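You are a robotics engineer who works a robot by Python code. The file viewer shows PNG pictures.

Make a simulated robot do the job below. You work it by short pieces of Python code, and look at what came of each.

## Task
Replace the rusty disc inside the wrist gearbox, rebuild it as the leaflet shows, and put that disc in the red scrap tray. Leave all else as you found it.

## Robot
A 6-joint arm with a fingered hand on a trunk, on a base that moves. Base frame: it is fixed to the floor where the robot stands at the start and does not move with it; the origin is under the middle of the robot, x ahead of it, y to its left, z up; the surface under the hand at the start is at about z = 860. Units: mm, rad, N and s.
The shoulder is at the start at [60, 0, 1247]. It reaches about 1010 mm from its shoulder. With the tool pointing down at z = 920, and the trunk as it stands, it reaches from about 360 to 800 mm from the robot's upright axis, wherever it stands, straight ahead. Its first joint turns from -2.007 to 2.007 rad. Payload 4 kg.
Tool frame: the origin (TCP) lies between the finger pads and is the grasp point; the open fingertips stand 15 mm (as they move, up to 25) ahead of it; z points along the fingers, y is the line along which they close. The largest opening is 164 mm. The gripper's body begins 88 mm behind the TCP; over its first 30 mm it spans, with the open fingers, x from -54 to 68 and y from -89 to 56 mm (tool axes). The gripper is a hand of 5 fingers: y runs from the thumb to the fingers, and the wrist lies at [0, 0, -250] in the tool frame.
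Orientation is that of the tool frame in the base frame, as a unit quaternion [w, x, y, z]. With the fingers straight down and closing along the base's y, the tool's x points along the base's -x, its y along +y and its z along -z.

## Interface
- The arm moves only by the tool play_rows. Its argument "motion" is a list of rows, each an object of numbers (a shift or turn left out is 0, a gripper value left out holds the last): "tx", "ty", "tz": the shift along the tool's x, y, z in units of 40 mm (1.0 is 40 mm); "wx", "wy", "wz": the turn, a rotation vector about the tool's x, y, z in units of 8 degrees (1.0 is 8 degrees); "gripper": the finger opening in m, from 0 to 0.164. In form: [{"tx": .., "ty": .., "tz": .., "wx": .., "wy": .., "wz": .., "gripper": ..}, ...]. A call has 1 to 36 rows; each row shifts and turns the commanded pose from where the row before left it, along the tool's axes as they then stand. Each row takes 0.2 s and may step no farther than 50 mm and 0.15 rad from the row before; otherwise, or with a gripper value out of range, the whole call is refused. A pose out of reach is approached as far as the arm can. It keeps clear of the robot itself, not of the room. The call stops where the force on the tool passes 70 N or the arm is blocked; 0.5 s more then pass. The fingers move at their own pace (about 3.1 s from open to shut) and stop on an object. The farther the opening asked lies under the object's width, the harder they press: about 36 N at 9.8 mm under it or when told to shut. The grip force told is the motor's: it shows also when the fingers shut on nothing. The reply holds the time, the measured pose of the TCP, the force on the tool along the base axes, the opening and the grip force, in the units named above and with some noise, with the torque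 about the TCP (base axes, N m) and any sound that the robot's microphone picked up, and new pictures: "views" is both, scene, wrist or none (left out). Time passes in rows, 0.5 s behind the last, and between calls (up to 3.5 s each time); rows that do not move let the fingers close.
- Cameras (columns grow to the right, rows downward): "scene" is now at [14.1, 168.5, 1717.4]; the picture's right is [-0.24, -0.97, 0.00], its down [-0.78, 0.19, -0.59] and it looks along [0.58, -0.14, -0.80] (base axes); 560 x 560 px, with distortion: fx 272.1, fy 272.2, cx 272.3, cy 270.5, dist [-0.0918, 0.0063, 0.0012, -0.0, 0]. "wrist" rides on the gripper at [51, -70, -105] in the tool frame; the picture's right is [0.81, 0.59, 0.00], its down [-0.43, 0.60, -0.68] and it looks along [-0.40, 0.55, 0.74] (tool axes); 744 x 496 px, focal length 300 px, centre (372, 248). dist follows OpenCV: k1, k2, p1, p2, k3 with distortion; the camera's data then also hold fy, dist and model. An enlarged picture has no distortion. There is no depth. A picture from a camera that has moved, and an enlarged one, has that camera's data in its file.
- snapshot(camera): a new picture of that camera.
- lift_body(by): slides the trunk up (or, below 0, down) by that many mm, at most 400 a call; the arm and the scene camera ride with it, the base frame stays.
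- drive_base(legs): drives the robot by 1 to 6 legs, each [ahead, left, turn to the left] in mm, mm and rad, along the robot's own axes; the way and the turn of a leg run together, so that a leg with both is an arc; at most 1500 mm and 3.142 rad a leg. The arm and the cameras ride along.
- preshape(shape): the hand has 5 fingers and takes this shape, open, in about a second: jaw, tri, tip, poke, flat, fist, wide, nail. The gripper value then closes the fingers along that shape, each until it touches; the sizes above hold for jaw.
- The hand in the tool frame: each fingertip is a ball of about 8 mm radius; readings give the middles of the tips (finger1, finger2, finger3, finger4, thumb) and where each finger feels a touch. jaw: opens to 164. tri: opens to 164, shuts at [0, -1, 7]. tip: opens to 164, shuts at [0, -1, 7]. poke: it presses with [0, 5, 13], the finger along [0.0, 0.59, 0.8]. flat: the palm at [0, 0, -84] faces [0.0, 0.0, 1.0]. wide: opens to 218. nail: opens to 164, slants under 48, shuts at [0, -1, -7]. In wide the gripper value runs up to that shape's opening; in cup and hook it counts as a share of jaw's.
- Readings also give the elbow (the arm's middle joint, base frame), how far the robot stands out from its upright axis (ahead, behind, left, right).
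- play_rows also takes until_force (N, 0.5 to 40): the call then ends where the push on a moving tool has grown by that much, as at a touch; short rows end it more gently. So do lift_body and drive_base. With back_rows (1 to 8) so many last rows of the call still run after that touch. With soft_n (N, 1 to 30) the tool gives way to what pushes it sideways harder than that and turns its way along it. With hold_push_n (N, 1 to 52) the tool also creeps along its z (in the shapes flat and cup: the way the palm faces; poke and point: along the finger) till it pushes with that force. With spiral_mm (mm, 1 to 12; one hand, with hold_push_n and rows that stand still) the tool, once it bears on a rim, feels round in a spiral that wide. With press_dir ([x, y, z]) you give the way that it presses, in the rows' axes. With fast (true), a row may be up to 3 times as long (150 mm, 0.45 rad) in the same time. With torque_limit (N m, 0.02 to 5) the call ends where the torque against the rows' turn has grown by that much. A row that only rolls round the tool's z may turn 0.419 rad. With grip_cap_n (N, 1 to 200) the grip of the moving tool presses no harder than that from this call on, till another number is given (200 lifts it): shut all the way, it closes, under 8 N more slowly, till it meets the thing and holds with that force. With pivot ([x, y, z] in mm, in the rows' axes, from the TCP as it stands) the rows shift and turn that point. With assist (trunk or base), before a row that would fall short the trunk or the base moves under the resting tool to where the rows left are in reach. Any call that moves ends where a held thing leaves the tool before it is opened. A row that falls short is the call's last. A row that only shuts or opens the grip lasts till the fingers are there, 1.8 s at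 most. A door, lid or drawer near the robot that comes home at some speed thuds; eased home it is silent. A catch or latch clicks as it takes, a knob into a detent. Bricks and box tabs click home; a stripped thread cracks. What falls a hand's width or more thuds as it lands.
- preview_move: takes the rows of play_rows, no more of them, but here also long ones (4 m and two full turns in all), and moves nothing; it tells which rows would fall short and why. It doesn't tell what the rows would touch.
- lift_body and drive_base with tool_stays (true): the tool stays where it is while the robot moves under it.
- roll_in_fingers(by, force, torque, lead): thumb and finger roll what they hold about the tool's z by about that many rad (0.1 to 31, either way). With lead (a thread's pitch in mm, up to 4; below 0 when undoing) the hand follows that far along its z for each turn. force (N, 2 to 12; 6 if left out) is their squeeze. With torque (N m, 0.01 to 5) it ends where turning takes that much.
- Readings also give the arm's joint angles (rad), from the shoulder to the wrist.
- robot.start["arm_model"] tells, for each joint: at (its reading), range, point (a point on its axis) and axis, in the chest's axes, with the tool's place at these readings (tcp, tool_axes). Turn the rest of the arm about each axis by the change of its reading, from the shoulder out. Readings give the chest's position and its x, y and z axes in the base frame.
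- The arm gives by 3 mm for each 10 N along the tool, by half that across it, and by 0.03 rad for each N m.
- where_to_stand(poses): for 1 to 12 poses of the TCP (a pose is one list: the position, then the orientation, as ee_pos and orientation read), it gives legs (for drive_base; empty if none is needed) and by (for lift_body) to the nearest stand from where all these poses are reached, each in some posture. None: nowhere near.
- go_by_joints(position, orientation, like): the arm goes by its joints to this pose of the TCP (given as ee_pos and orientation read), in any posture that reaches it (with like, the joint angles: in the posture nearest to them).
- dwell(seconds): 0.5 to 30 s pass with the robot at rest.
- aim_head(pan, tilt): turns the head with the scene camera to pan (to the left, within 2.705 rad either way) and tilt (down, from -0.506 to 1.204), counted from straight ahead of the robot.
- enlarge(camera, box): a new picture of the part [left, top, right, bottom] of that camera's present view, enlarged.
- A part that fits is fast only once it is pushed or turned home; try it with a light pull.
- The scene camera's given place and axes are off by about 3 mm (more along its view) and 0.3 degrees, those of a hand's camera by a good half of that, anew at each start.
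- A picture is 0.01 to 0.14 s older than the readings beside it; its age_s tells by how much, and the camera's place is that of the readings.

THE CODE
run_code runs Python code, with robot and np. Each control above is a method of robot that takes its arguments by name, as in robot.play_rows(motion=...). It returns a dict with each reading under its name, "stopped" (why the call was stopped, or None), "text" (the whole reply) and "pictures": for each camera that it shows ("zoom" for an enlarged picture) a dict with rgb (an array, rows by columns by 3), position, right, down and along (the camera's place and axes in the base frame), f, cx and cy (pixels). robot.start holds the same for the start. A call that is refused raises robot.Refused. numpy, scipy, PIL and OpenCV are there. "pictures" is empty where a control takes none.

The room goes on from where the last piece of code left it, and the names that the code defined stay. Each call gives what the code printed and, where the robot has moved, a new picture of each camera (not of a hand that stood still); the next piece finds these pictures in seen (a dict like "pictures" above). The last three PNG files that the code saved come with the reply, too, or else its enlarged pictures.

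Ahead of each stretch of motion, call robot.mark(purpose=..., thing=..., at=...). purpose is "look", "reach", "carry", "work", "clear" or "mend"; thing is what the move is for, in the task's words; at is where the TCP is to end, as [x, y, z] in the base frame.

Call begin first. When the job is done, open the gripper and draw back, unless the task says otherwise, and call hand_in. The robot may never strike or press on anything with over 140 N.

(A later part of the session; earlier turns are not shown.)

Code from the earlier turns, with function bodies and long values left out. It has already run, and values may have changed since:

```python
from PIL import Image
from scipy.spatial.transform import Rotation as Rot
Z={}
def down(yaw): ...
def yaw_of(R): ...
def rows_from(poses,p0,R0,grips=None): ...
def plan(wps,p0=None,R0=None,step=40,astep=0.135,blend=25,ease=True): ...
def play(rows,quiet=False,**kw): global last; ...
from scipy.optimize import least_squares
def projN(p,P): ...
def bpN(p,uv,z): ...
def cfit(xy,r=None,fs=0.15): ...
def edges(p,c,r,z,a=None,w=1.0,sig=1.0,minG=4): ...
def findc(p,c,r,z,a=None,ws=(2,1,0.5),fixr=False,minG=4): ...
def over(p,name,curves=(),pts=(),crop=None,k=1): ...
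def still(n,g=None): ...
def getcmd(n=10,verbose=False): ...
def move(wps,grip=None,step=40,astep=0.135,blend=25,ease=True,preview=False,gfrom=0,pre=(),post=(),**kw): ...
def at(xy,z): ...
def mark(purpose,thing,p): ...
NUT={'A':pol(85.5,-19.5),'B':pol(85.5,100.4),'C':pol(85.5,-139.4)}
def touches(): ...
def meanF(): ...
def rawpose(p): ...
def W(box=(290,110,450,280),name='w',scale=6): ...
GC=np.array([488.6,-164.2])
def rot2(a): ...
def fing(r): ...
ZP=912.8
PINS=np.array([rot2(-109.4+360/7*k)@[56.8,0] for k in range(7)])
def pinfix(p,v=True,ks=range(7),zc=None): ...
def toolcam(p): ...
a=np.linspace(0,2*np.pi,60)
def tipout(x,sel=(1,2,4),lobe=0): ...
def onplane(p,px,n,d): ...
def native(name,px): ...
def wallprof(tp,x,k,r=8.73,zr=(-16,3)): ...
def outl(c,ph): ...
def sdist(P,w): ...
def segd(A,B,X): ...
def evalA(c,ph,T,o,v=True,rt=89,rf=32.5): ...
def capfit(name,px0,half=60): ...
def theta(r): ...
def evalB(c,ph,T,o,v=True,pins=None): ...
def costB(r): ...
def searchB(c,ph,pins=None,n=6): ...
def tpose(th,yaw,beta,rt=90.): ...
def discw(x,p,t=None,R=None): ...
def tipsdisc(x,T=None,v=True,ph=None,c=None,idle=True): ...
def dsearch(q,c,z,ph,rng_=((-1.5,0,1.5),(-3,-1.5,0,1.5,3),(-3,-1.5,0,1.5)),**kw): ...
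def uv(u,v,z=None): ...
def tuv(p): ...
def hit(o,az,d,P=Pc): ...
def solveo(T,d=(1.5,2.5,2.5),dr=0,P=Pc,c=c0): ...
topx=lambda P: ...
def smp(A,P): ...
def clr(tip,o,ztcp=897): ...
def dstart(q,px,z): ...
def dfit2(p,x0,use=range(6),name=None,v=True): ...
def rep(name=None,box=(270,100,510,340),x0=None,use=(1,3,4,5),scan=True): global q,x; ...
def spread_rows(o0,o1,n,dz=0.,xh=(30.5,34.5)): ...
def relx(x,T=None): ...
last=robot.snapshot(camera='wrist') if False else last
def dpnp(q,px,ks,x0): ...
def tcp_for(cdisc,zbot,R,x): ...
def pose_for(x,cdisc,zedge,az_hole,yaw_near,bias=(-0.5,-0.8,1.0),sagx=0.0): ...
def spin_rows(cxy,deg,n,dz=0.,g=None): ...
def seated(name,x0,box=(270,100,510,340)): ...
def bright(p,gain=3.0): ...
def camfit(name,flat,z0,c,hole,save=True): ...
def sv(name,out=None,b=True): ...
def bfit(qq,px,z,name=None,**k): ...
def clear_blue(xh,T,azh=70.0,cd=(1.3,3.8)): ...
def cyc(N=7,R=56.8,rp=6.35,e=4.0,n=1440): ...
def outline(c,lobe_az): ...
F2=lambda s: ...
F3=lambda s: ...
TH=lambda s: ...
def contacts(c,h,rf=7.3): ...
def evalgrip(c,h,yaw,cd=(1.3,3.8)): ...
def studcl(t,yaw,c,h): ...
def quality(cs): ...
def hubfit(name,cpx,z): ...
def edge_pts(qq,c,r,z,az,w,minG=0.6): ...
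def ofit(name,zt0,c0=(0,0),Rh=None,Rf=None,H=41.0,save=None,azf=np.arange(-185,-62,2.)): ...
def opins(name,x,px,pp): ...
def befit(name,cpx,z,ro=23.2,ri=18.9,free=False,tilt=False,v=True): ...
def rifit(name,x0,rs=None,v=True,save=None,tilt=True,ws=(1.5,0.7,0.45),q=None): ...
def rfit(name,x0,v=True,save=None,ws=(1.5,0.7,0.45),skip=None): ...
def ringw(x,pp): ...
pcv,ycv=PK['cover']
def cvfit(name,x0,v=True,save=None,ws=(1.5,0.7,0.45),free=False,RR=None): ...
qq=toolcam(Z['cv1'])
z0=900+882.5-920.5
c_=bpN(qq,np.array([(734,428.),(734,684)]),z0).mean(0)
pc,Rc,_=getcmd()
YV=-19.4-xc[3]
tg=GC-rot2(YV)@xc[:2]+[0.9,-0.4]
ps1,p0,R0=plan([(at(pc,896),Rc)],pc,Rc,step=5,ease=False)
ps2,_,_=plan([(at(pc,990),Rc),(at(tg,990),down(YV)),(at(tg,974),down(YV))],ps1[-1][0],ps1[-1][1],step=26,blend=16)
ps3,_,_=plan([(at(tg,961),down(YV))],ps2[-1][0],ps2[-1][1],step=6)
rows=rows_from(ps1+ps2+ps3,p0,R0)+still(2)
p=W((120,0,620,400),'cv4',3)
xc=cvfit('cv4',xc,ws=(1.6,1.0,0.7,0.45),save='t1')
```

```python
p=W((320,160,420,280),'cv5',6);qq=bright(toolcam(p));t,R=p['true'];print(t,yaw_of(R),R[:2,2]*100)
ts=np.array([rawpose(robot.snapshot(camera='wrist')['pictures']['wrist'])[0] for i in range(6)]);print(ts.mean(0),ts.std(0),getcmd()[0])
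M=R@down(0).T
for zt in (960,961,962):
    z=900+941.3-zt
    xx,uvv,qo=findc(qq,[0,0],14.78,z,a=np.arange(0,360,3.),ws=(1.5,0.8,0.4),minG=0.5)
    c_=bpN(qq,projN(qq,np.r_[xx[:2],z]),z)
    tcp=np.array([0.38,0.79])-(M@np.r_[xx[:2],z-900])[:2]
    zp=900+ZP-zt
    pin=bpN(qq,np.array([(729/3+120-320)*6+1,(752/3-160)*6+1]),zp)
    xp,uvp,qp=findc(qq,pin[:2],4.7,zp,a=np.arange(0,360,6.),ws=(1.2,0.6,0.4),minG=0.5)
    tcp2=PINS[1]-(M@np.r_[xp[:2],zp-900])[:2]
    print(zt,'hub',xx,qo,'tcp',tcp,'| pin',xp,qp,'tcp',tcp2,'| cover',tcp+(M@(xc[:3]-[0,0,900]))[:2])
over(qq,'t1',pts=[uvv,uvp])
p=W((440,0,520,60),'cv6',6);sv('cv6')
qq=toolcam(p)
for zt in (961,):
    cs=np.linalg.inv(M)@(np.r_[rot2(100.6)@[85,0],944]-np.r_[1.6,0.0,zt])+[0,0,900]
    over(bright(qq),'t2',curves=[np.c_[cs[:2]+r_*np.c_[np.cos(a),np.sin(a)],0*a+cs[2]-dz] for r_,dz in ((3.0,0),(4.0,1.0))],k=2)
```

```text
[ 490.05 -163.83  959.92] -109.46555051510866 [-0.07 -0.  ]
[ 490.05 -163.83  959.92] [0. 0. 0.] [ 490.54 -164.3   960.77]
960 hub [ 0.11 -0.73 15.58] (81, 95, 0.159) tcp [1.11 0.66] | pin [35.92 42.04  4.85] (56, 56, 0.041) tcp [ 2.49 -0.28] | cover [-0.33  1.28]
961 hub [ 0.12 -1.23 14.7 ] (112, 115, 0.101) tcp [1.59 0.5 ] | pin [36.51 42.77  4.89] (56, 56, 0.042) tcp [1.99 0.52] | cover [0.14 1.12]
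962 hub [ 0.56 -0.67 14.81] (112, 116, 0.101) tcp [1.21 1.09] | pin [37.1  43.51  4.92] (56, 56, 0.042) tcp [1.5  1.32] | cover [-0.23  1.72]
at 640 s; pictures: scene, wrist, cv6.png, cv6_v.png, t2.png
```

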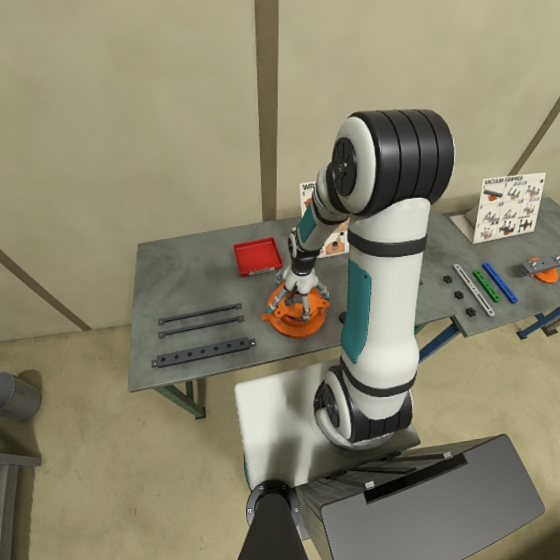

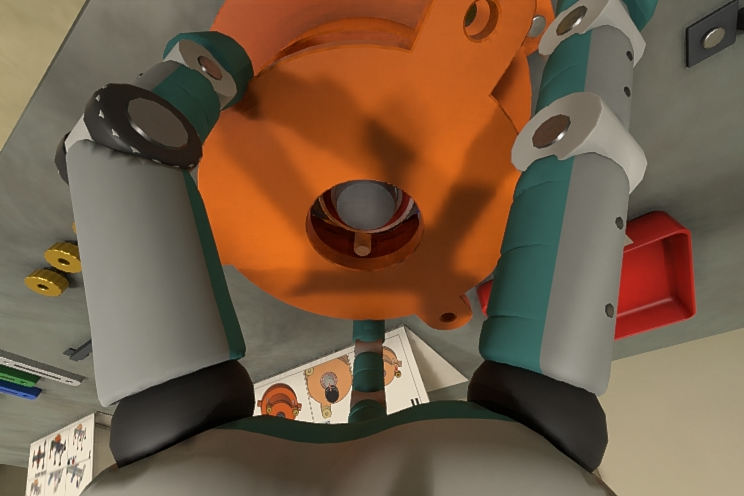

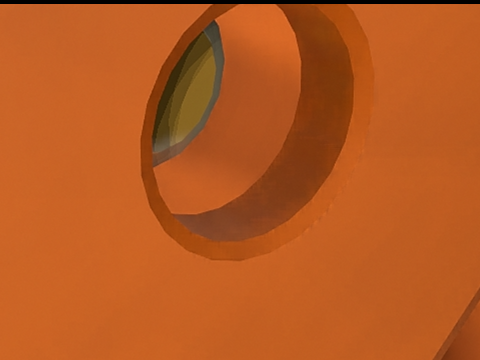

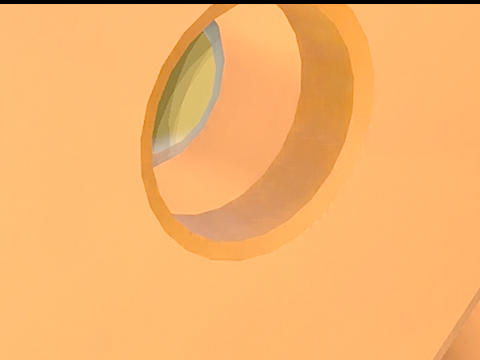

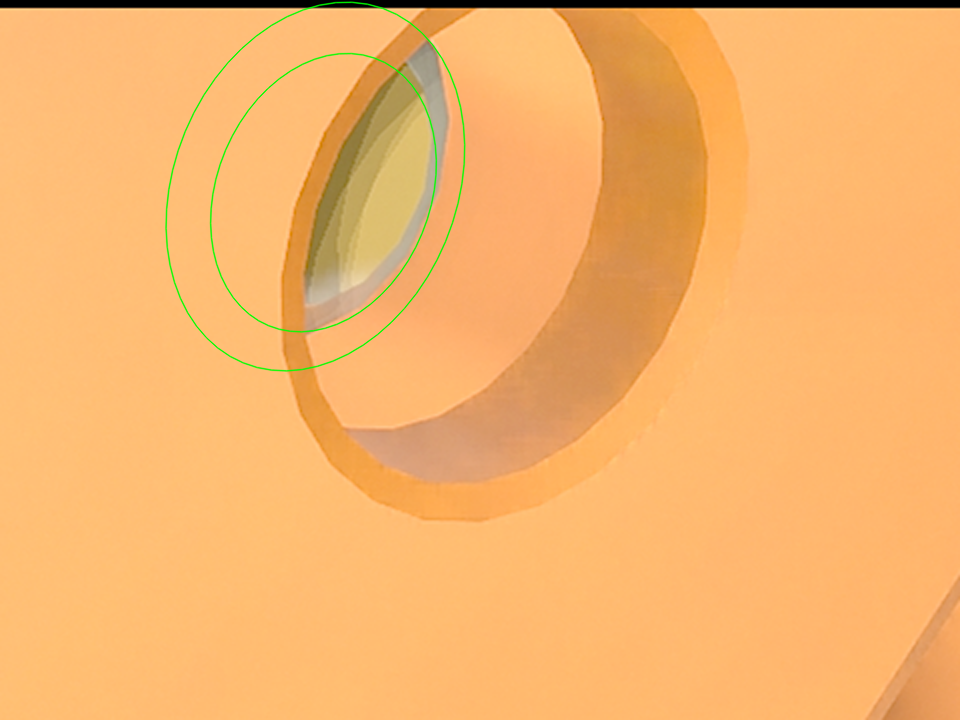

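```python
pc,Rc,_=getcmd()
t2=pc[:2]+[0.2,-1.2]
move([(at(t2,956.5),Rc),(at(t2,927),Rc)],step=3.4,blend=0,until_force=3)
print(touches())
p=W((120,0,620,400),'cv7',3);xc=cvfit('cv7',xc,ws=(1.6,1.0,0.7,0.45));print(p['true'][0][:2]-GC,p['true'][0][2],yaw_of(p['true'][1]))
```

```text
{'stopped': "stopped in row 5: the force on the tool changed by as much as was asked; the commanded pose now lies on the row's line, as far along as the tool got", 'time_s': 641.4, 'ee_pos': [491.6, -165.1, 953.9], 'force': [0.2, 0.8, -4.1], 'moment': [0.03, -0.03, 0.05], 'grip_width': 141.5, 'finger_force': 15.3, 'joint angles': [0.051, 0.394, 0.0, 2.327, 0.0, 0.421, -0.042]} yaw -109.5 zaxis [  -0.2   -0.1 -100. ]
   > touch: [-, [42.9, 58.0, 6.7], [-41.6, 57.1, 7.3], [-85.1, -34.1, 2.1], [-0.1, -74.2, 6.6]]
   > joints allow a turn about the tool's z of: [2.967, -2.967]
   > stops so far: 2, the hardest at 105 N
   > stopped in row 5: the force on the tool changed by as much as was asked; the commanded pose now lies on the row's line, as far along as the tool got
[None, [42.9, 58.0, 6.7], [-41.6, 57.1, 7.3], [-85.1, -34.1, 2.1], [-0.1, -74.2, 6.6]]
cv7 [ -0.1   -1.78 899.66  89.9    0.16  -0.36]  [40, 37, 38, 24, 29, 28] 0.052
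[ 1.22 -1.02] 953.7991677685002 -109.45566999104346
at 641 s; pictures: scene, wrist, cv7.png
```

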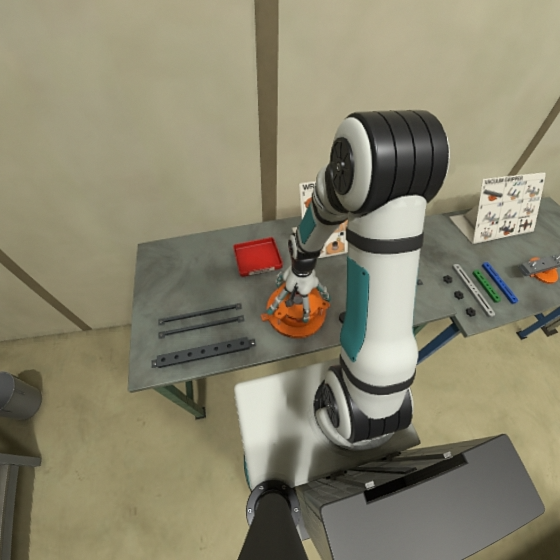

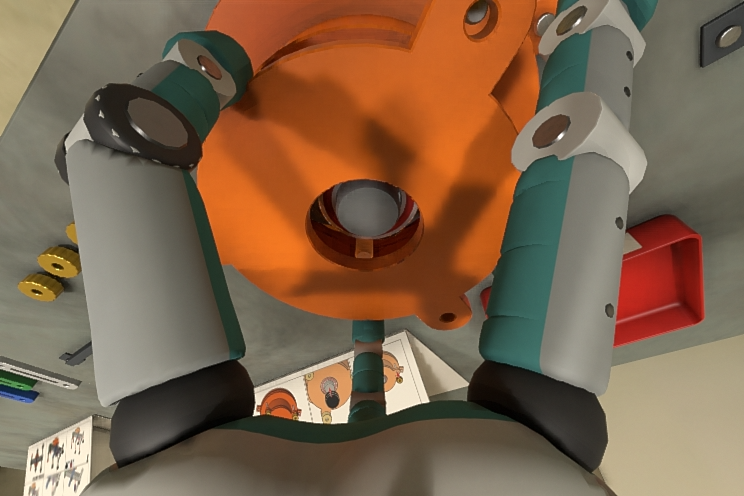

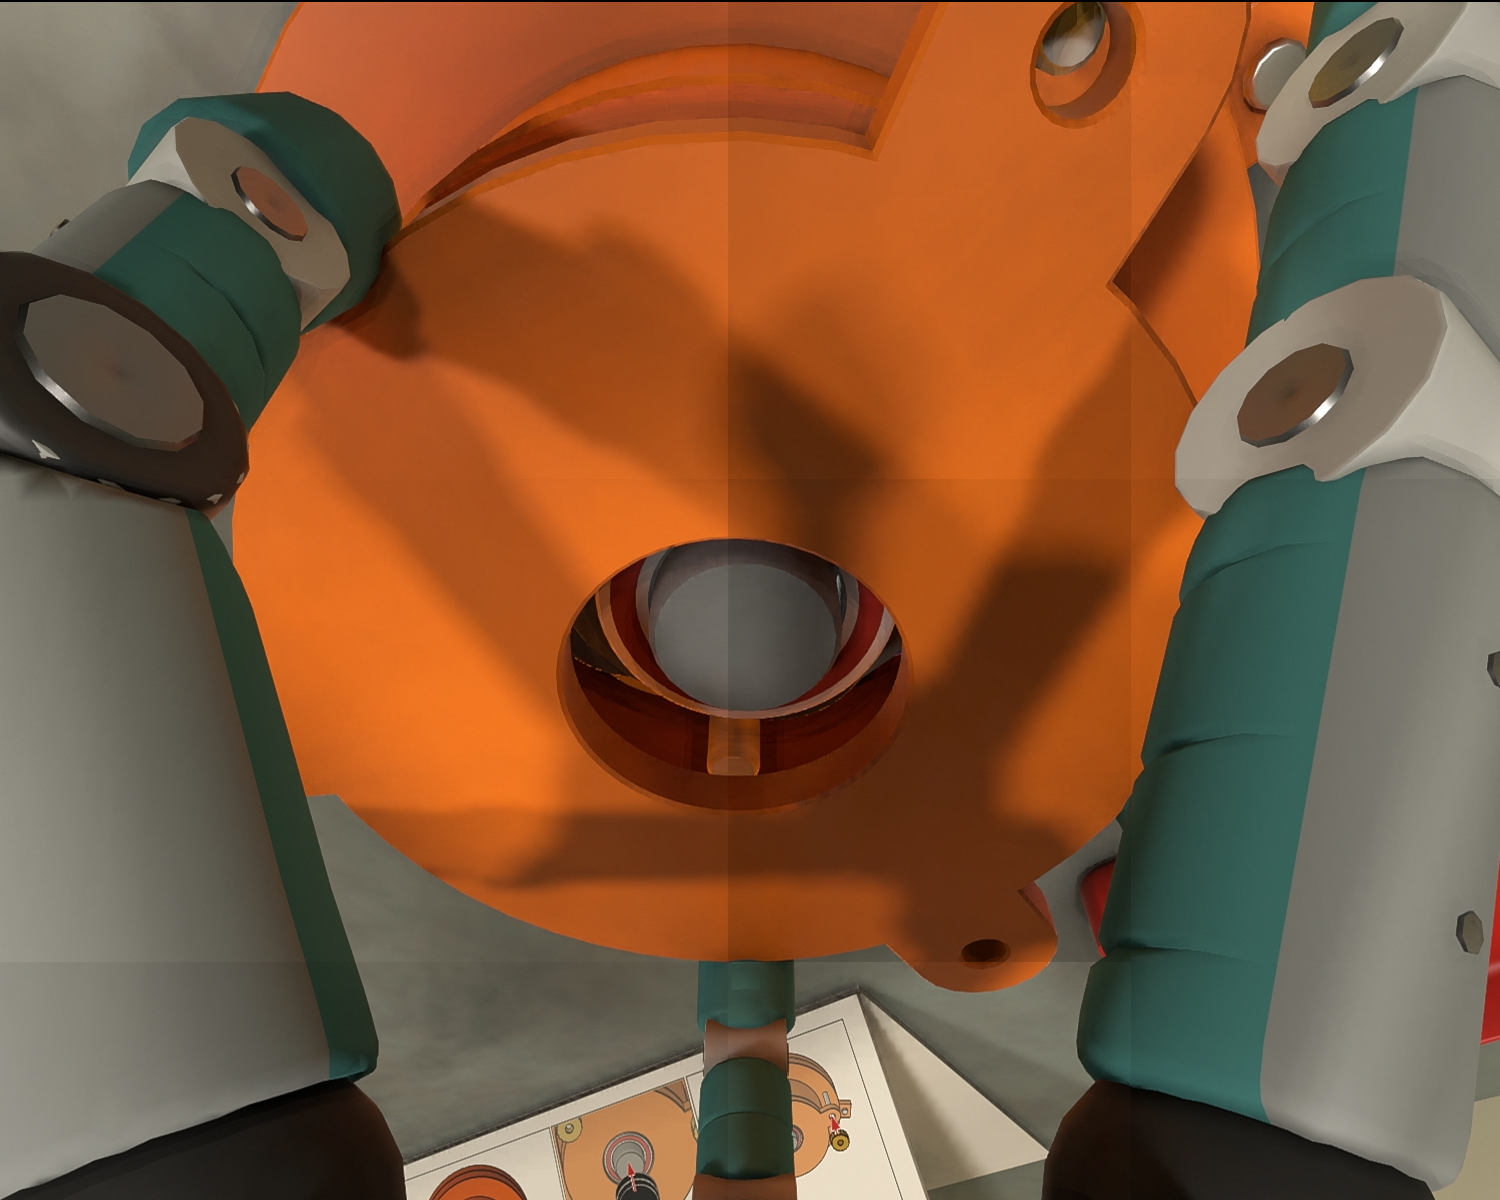

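```python
p=W((320,160,420,280),'cv8',6);qq=bright(toolcam(p));t,R=p['true'];print(t,yaw_of(R),R[:2,2]*100,getcmd()[0],meanF(),last['moment'])
M=R@down(0).T
for zt in (953.5,954.5,955.5):
    z=900+941.3-zt
    xx,uvv,qo=findc(qq,[-0.6,-0.6],14.78,z,a=np.arange(0,360,3.),ws=(1.0,0.6,0.4),minG=0.5)
    tcp=np.array([0.38,0.79])-(M@np.r_[xx[:2],z-900])[:2]
    print(zt,'hub',xx,qo,'tcp',tcp,'| cover',tcp+(M@(xc[:3]-[0,0,900]))[:2])
p=W((440,0,520,60),'cv9',6)
qq=toolcam(p)
Rr=Rot.from_rotvec([xc[4]/100,xc[5]/100,0]).as_matrix();cs=xc[:3]+Rr@np.r_[rot2(xc[3]+120)@[85,0],0]
over(qq,'t2',curves=[np.c_[cs[:2]+r_*np.c_[np.cos(a),np.sin(a)],0*a+cs[2]-dz] for r_,dz in ((3.0,10),(4.6,9.2),(4.6,0.8))],k=3)
r=robot.enlarge(camera='scene',box=[255,275,345,345]);Image.fromarray(r['pictures']['zoom']['rgb']).save('t3.png')
```

```text
[ 489.82 -165.22  953.8 ] -109.45566999104346 [-0.1 -0. ] [ 490.62 -165.5   954.18] [ 0.2  0.8 -4.1] [0.03, -0.03, 0.05]
953.5 hub [-0.99 -1.18 15.4 ] (67, 76, 0.161) tcp [ 1.17 -0.54] | cover [-0.47  0.14]
954.5 hub [-1.44 -1.26 14.8 ] (111, 112, 0.1) tcp [ 1.1  -0.98] | cover [-0.54 -0.3 ]
955.5 hub [-1.   -0.68 14.92] (112, 113, 0.101) tcp [ 0.7  -0.38] | cover [-0.94  0.31]
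at 641 s; pictures: scene, wrist, cv9.png, t2.png, t3.png
```

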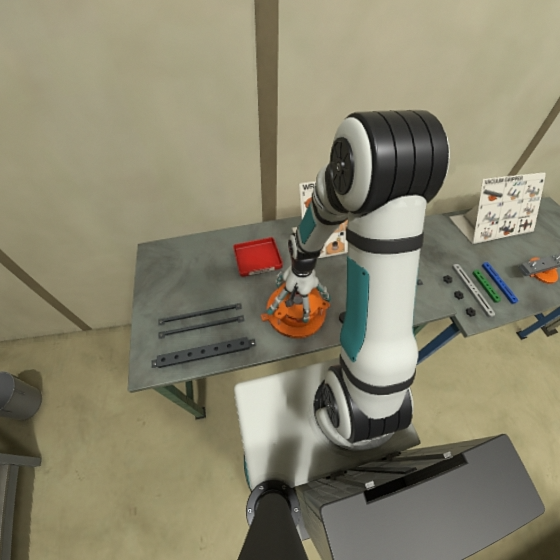

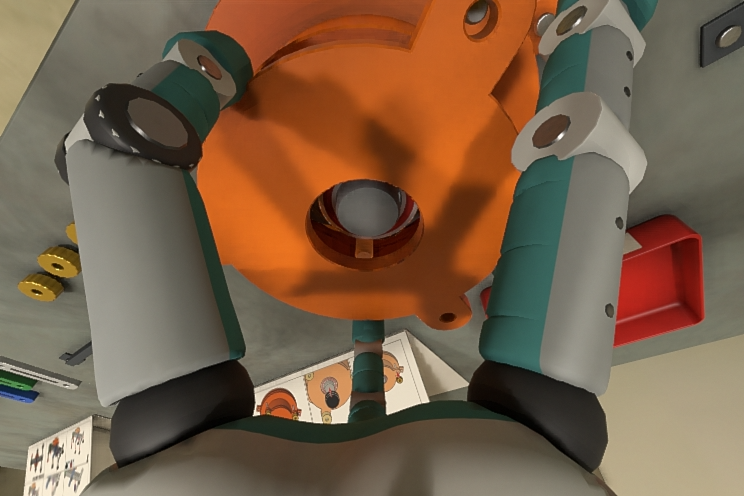

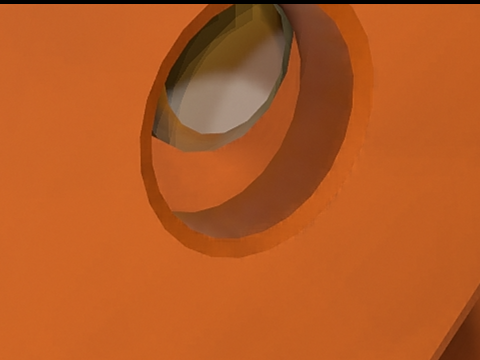

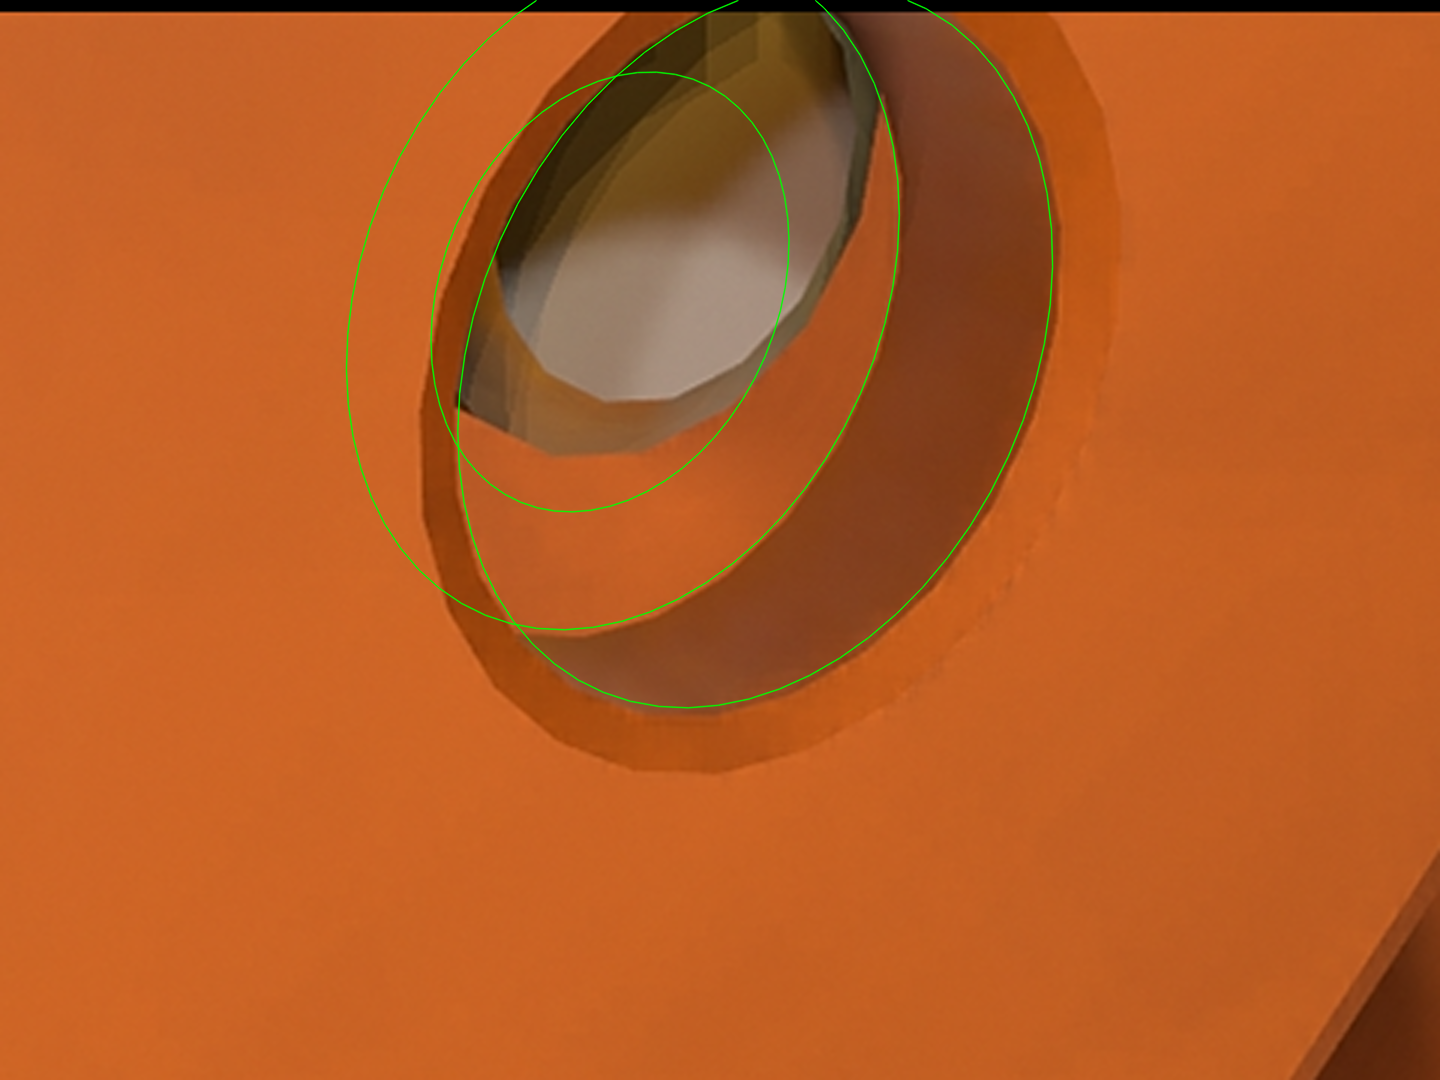

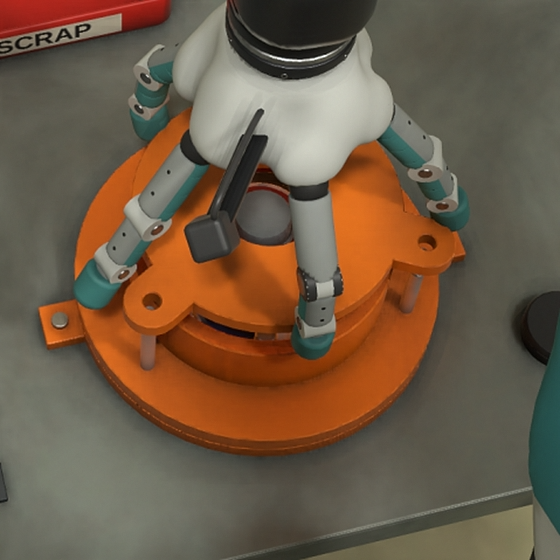

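```python
for zs in (cs[2]-10,cs[2]-11):
    e=np.array([(497,262),(510,325),(545,375),(605,402),(675,398),(745,360),(800,300),(840,205),(850,125),(840,55)],float)/3-0.33
    P=bpN(qq,e,zs)[:,:2];xs,_=cfit(P,None);d=xs[:2]-cs[:2];dw=rot2(-109.46)@d
    u=rot2(100.6)@[1,0];print(zs,xs,'stud-hole base',dw,'radial %.2f tangential(ccw) %.2f'%(dw@u,dw@(rot2(90)@u)))
# the same in the first picture with the cover seated
q1=toolcam(Z['c1']);print(Z['c1']['true'][0],yaw_of(Z['c1']['true'][1]))
for n in ('ri6','be7','k19','b10'):
    pp=pinfix(Z[n],v=False);out=[]
    for az in (-19.4,100.6,-139.4):
        c=GC+rot2(az)@[85,0];u_=projN(pp,np.r_[c,944])
        if 20<u_[0]<pp['rgb'].shape[1]-20 and 20<u_[1]<pp['rgb'].shape[0]-20:
            try:
                xx,uvv,qo=findc(pp,c,3.0,944,a=np.arange(0,360,8.),ws=(1.0,0.6,0.3),minG=1);out.append((az,(xx[:2]-c).round(2),round(xx[2],2),qo))
            except Exception as e_: pass
    print(n,out)
print({k:np.array(v)-GC for k,v in NUT.items()},[rot2(az)@[85,0] for az in (-19.4,100.6,-139.4)])
```

```text
889.326350850398 [-75.23 -44.89   2.96] stud-hole base [-0.22  1.61] radial 1.63 tangential(ccw) -0.08
888.326350850398 [-75.41 -44.67   2.99] stud-hole base [0.05 1.71] radial 1.67 tangential(ccw) -0.36
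[ 488.55 -163.91  932.97] -109.45728662670747
ri6 [(-19.4, array([-0.8 ,  1.16]), np.float64(2.96), (45, 45, 0.027)), (100.6, array([-0.75,  1.07]), np.float64(2.96), (45, 45, 0.048))]
be7 [(100.6, array([-0.59,  0.94]), np.float64(3.23), (29, 29, 0.141))]
k19 []
b10 []
{'A': array([ 80.43, -28.39]), 'B': array([-16.  ,  83.35]), 'C': array([-64.6, -55. ])} [array([ 80.17, -28.23]), array([-15.64,  83.55]), array([-64.54, -55.32])]
at 641 s; pictures: none, as the robot has not moved
```

```python
pc,Rc,_=getcmd()
t2=pc[:2]+[-0.1,1.7]
move([(at(t2,954.3),Rc)],step=1.2,post=still(1))
p=W((440,0,520,60),'cv10',6);qq=toolcam(p)
over(qq,'t2',curves=[np.c_[cs[:2]+r_*np.c_[np.cos(a),np.sin(a)],0*a+cs[2]-dz] for r_,dz in ((3.0,10.3),(4.6,9.2),(4.6,0.8))],k=2)
```

```text
{'stopped': None, 'time_s': 642.3, 'ee_pos': [491.8, -163.5, 953.7], 'force': [-0.8, -0.5, -4.6], 'moment': [0.01, 0.04, 0.03], 'grip_width': 141.5, 'finger_force': 16.0, 'joint angles': [0.045, 0.391, 0.0, 2.328, -0.002, 0.422, -0.035]} yaw -109.5 zaxis [  -0.2   -0.1 -100. ]
   > touch: [-, [42.1, 57.0, 7.4], [-42.0, 56.6, 7.9], [-85.2, -34.0, 2.3], [0.2, -74.1, 6.2]]
   > joints allow a turn about the tool's z of: [2.967, -2.967]
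   > stops so far: 2, the hardest at 105 N
at 642 s; pictures: scene, wrist, cv10.png, t2.png
```

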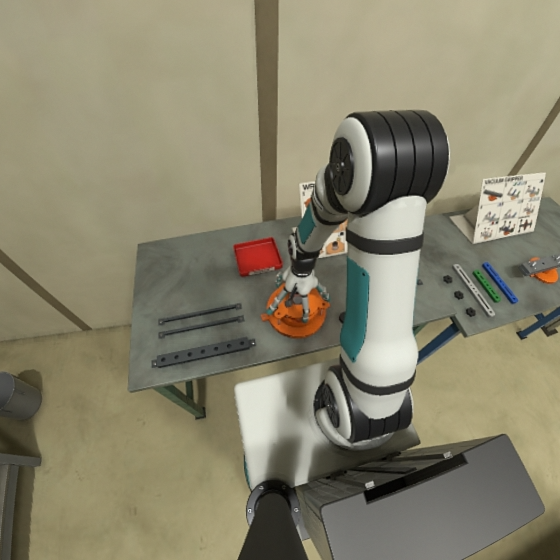

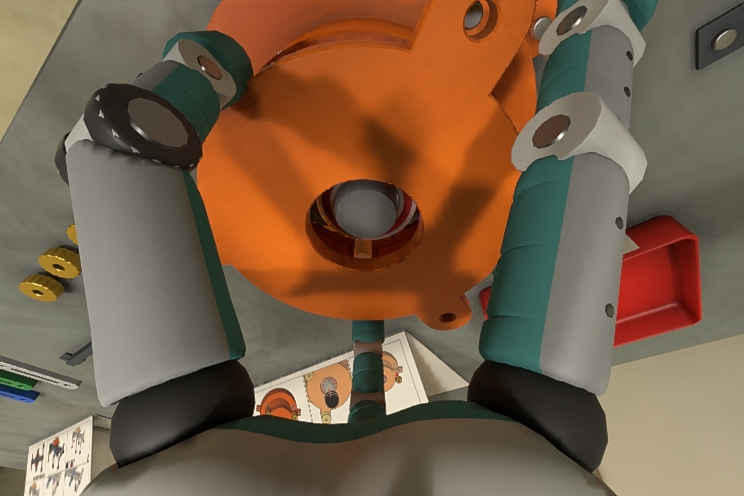

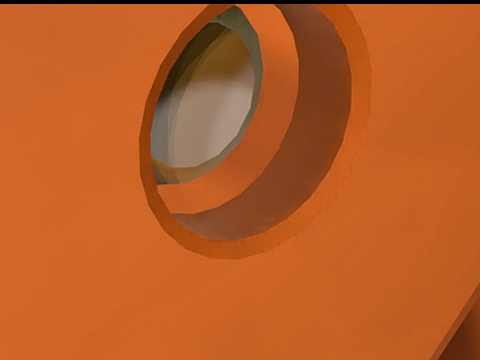

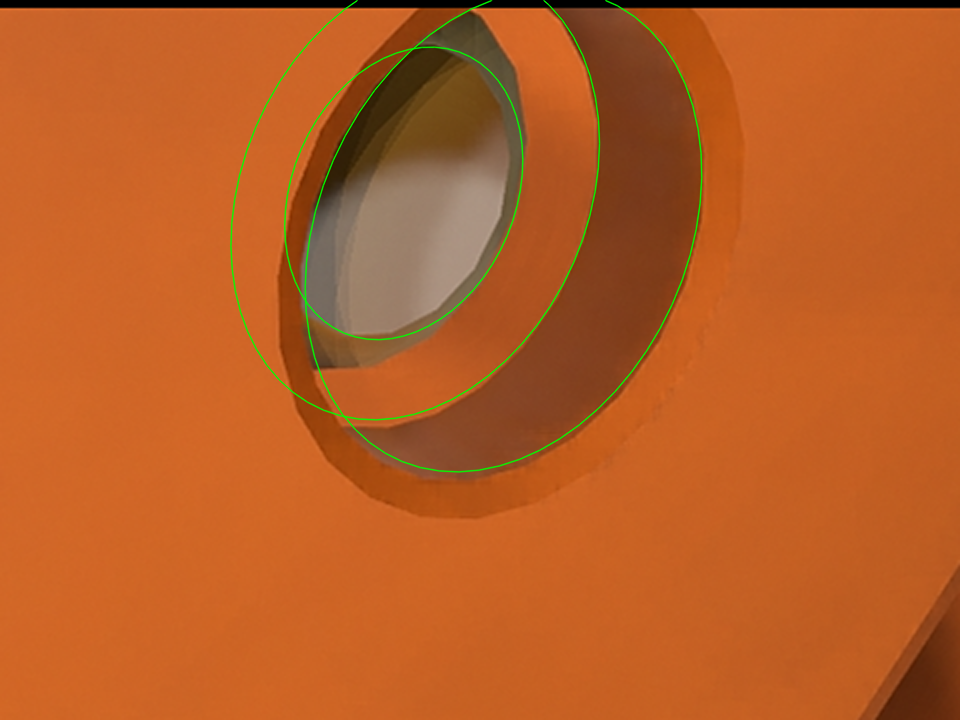

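```python
pc,Rc,_=getcmd()
move([(at(pc,927),Rc)],step=3.4,until_force=3.5)
print(touches())
p=W((120,0,620,400),'cv11',3);xc=cvfit('cv11',xc,ws=(1.6,1.0,0.7,0.45));print(p['true'][0][:2]-GC,p['true'][0][2],yaw_of(p['true'][1]))
```

```text
{'stopped': "stopped in row 10: the force on the tool changed by as much as was asked; the commanded pose now lies on the row's line, as far along as the tool got", 'time_s': 644.8, 'ee_pos': [491.1, -162.8, 932.6], 'force': [1.0, -0.4, -2.5], 'moment': [0.07, -0.02, 0.01], 'grip_width': 142.3, 'finger_force': 16.2, 'joint angles': [0.047, 0.456, 0.0, 2.32, 0.003, 0.365, -0.042]} yaw -109.5 zaxis [  -0.3    0.  -100. ]
   > touch: [-, [42.1, 57.1, 6.5], [-41.2, 57.3, 6.5], [-84.8, -34.0, 2.1], [0.2, -73.4, 7.3]]
   > joints allow a turn about the tool's z of: [2.967, -2.967]
   > stops so far: 2, the hardest at 105 N
   > stopped in row 10: the force on the tool changed by as much as was asked; the commanded pose now lies on the row's line, as far along as the tool got
[None, [42.1, 57.1, 6.5], [-41.2, 57.3, 6.5], [-84.8, -34.0, 2.1], [0.2, -73.4, 7.3]]
cv11 [ -0.53  -0.85 900.35  89.53  -1.39   0.41]  [32, 15, 22, 26, 28, 22] 0.107
[0.5  2.63] 931.792278038385 -109.4537617597424
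at 645 s; pictures: scene, wrist, cv11.png
```

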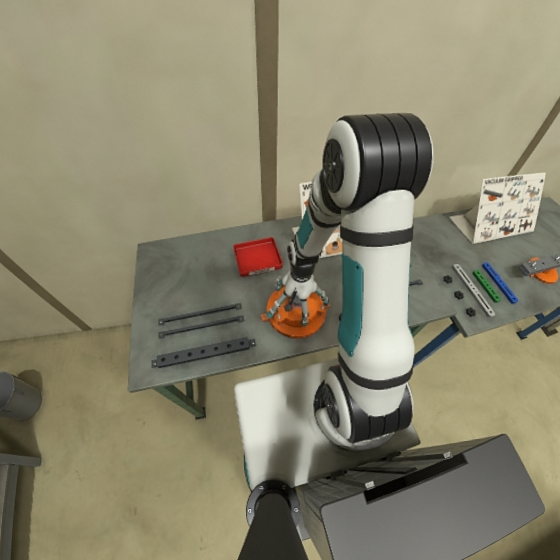

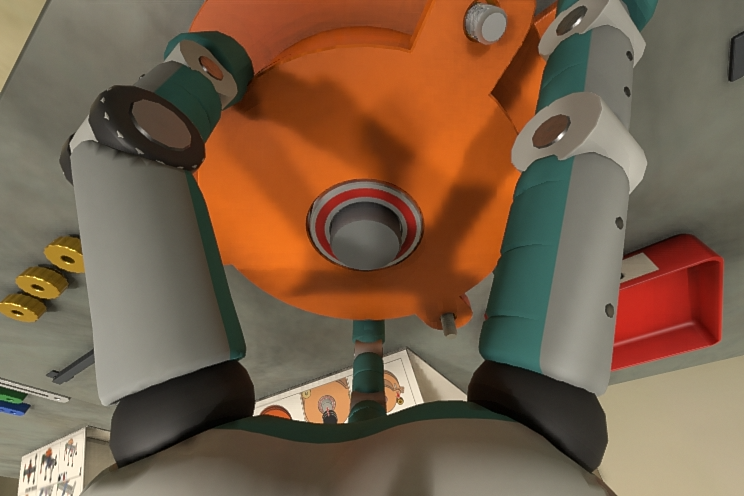

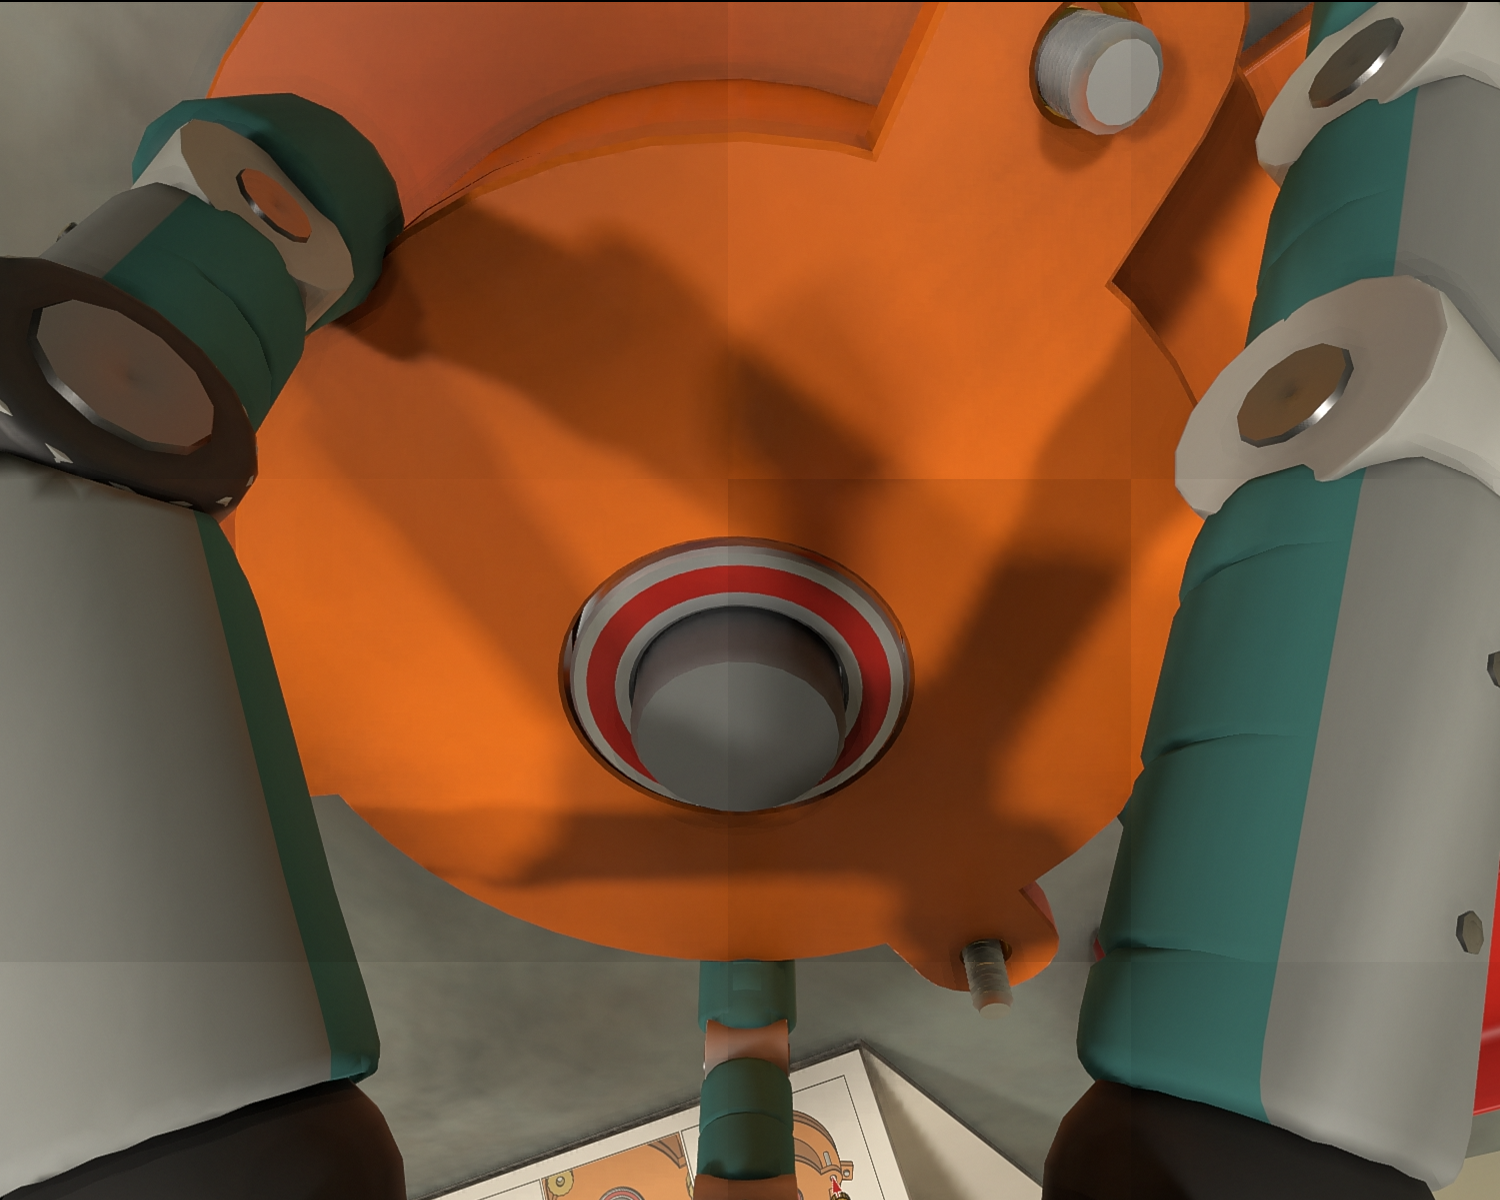

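```python
pc,Rc,_=getcmd()
play([{'tz':1.8/40},{}])
mark('clear','cover',at(pc,985))
play([{'gripper':0.164},{}])
print(touches())
p=W((120,0,620,400),'cv12',3);print(p['true'][0][:2]-GC,p['true'][0][2],yaw_of(p['true'][1]))
for n in ['n1','n2','n3','n4','n5','n6','n7','n8','n9','nB0']:
    if 'true' in Z[n]: print(n,Z[n]['true'][0],round(yaw_of(Z[n]['true'][1]),1),Z[n]['rgb'].shape,Z[n].get('t'),Z[n]['cx'],Z[n]['cy'])
```

```text
{'stopped': None, 'time_s': 645.2, 'ee_pos': [491.1, -162.8, 932.3], 'force': [0.5, -0.2, 1.2], 'moment': [0.05, 0.04, 0.01], 'grip_width': 142.3, 'finger_force': 15.6, 'joint angles': [0.047, 0.459, 0.0, 2.32, 0.003, 0.365, -0.042]} yaw -109.5 zaxis [  -0.3    0.  -100. ]
   > touch: [-, [42.1, 56.8, 6.7], [-42.1, 57.6, 7.1], [-85.4, -34.6, 1.9], [-0.2, -72.8, 7.2]]
   > joints allow a turn about the tool's z of: [2.967, -2.967]
   > stops so far: 2, the hardest at 105 N
{'stopped': None, 'time_s': 648.0, 'ee_pos': [490.9, -162.8, 932.8], 'force': [0.0, -0.1, -0.7], 'moment': [0.01, 0.0, -0.03], 'grip_width': 163.9, 'finger_force': 0.1, 'joint angles': [0.045, 0.456, 0.0, 2.32, -0.002, 0.365, -0.037]} yaw -109.5 zaxis [  -0.2   -0.1 -100. ]
   > mean force: [0.5, -0.28, -0.92]
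   > joints allow a turn about the tool's z of: [2.967, -2.967]
   > stops so far: 2, the hardest at 105 N
[None, None, None, None, None]
[0.38 2.62] 932.0318324607788 -109.45358743396926
n1 [474.77 -78.82 968.54] 167.1 (1020, 960, 3) None 494.5 830.5
n2 [ 568.84 -191.58  946.67] 170.0 (1020, 960, 3) None 494.5 830.5
n3 [471.69 -79.12 950.05] 52.0 (1020, 960, 3) None 494.5 830.5
n4 [ 424.9  -218.66  947.6 ] -109.0 (1020, 960, 3) None 494.5 830.5
n5 [ 422.62 -217.51  949.24] 30.2 (1020, 960, 3) None 494.5 830.5
n6 [ 424.59 -219.04  953.31] 29.7 (1020, 960, 3) None 494.5 830.5
n7 [472.65 -80.13 951.68] 51.1 (1020, 960, 3) None 494.5 830.5
n8 [ 341.57 -352.1   886.41] -70.0 (1020, 960, 3) None 494.5 830.5
n9 [ 341.39 -351.42  878.46] -69.9 (1020, 960, 3) None 494.5 830.5
nB0 [472.38 -80.79 944.93] 167.2 (1020, 960, 3) None 494.5 830.5
at 648 s; pictures: scene, wrist, cv12.png
```

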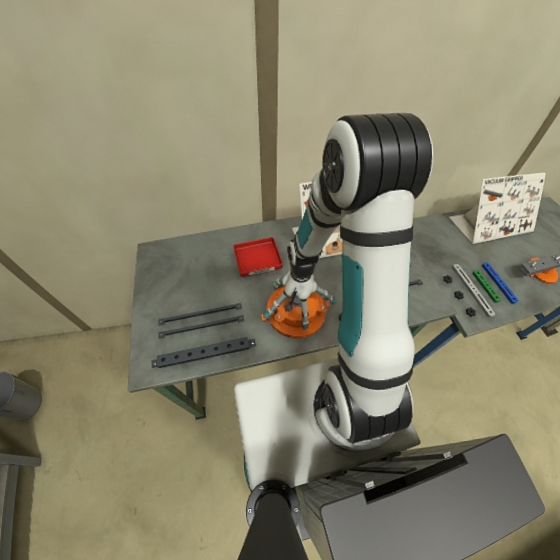

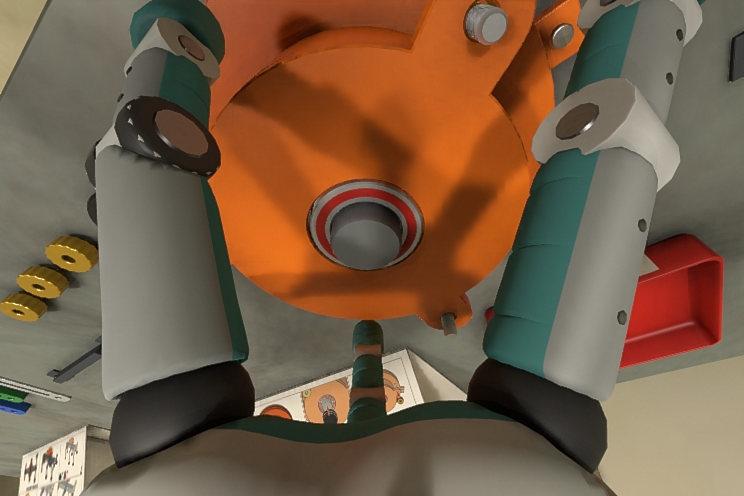

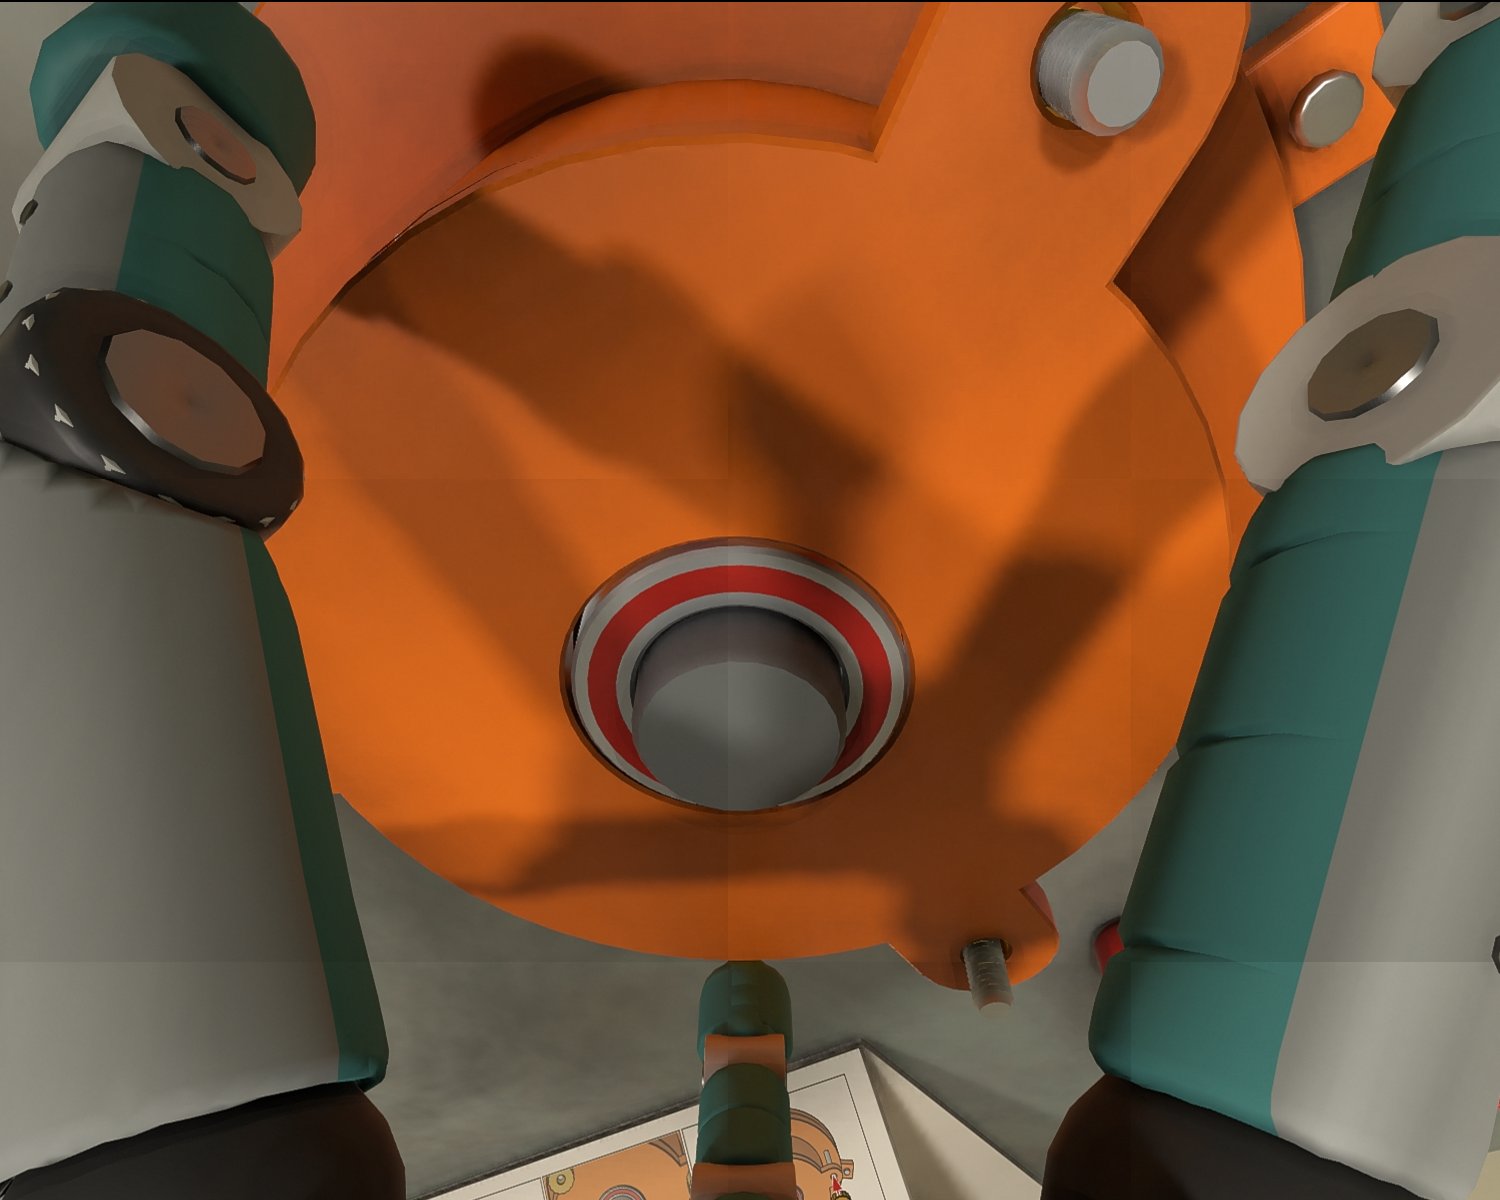

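```python
def cvchk(name,x0,bpx):
    qq=toolcam(Z[name])
    # ear B's hole and the outer rim only (the middle is filled by the bearing)
    x=np.array(x0,float);parts=[(71.71,None,-0.4,np.r_[np.arange(10,72,2.),np.arange(108,128,2.)]),(71.87,None,-0.8,np.r_[np.arange(-135,-100,2.),np.arange(-185,-166,2.)]),(27.2,None,0,np.arange(0,360,4.))]
    for w in (1.0,0.6,0.4):
        E=[edges(qq,x[:2],r_,x[2]+dz,az,w,minG=0.8) for r_,k,dz,az in parts]
        f=lambda y:np.concatenate([np.linalg.norm(bpN(qq,e,y[2]+dz)[:,:2]-y[:2],axis=1)-r_ for e,(r_,k,dz,az) in zip(E,parts)])
        s=least_squares(f,x[:3],loss='cauchy',f_scale=0.15);x=s.x
    b=befit(name,bpx,x[2]-0.3,ro=23.59,ri=19.25,v=False)
    cs=x[:2]+rot2(210)@[85,0]
    print(name,'cover',x,[len(e) for e in E],'bearing',b[:3],'diff %.2f'%(x[2]-b[2]))
    for dz in (13,14,15):
        xx,uvv,qo=findc(qq,cs,3.0,x[2]+dz,a=np.arange(0,360,8.),ws=(1.0,0.6,0.3),minG=1);print('  stud',dz,xx[:2]-cs,xx[2],qo)
    over(qq,name+'o',pts=E)
cvchk('cv12',[-0.1,-1.7,899.6],(738,672));cvchk('c1',[-0.9,-0.4,897.6],(657,670))
```

```text
cv12 cover [ -0.17  -1.46 899.31] [41, 27, 89] bearing [ -3.18  -5.91 902.27] diff -2.97
  stud 13 [ 0.55 -0.08] 2.9571659364536056 (45, 45, 0.018)
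  stud 14 [ 0.75 -0.36] 2.925676532105984 (45, 45, 0.018)
  stud 15 [ 0.95 -0.64] 2.8941869731106147 (45, 45, 0.018)
c1 cover [ -0.75  -0.51 898.37] [36, 27, 89] bearing [ -3.65  -3.77 899.64] diff -1.28
  stud 13 [-0.19  0.62] 2.9583228023858226 (45, 45, 0.018)
  stud 14 [0.02 0.33] 2.9271298832342354 (45, 45, 0.018)
  stud 15 [0.24 0.03] 2.895938670744472 (45, 45, 0.018)
at 648 s; pictures: cv12o.png, c1o.png
```

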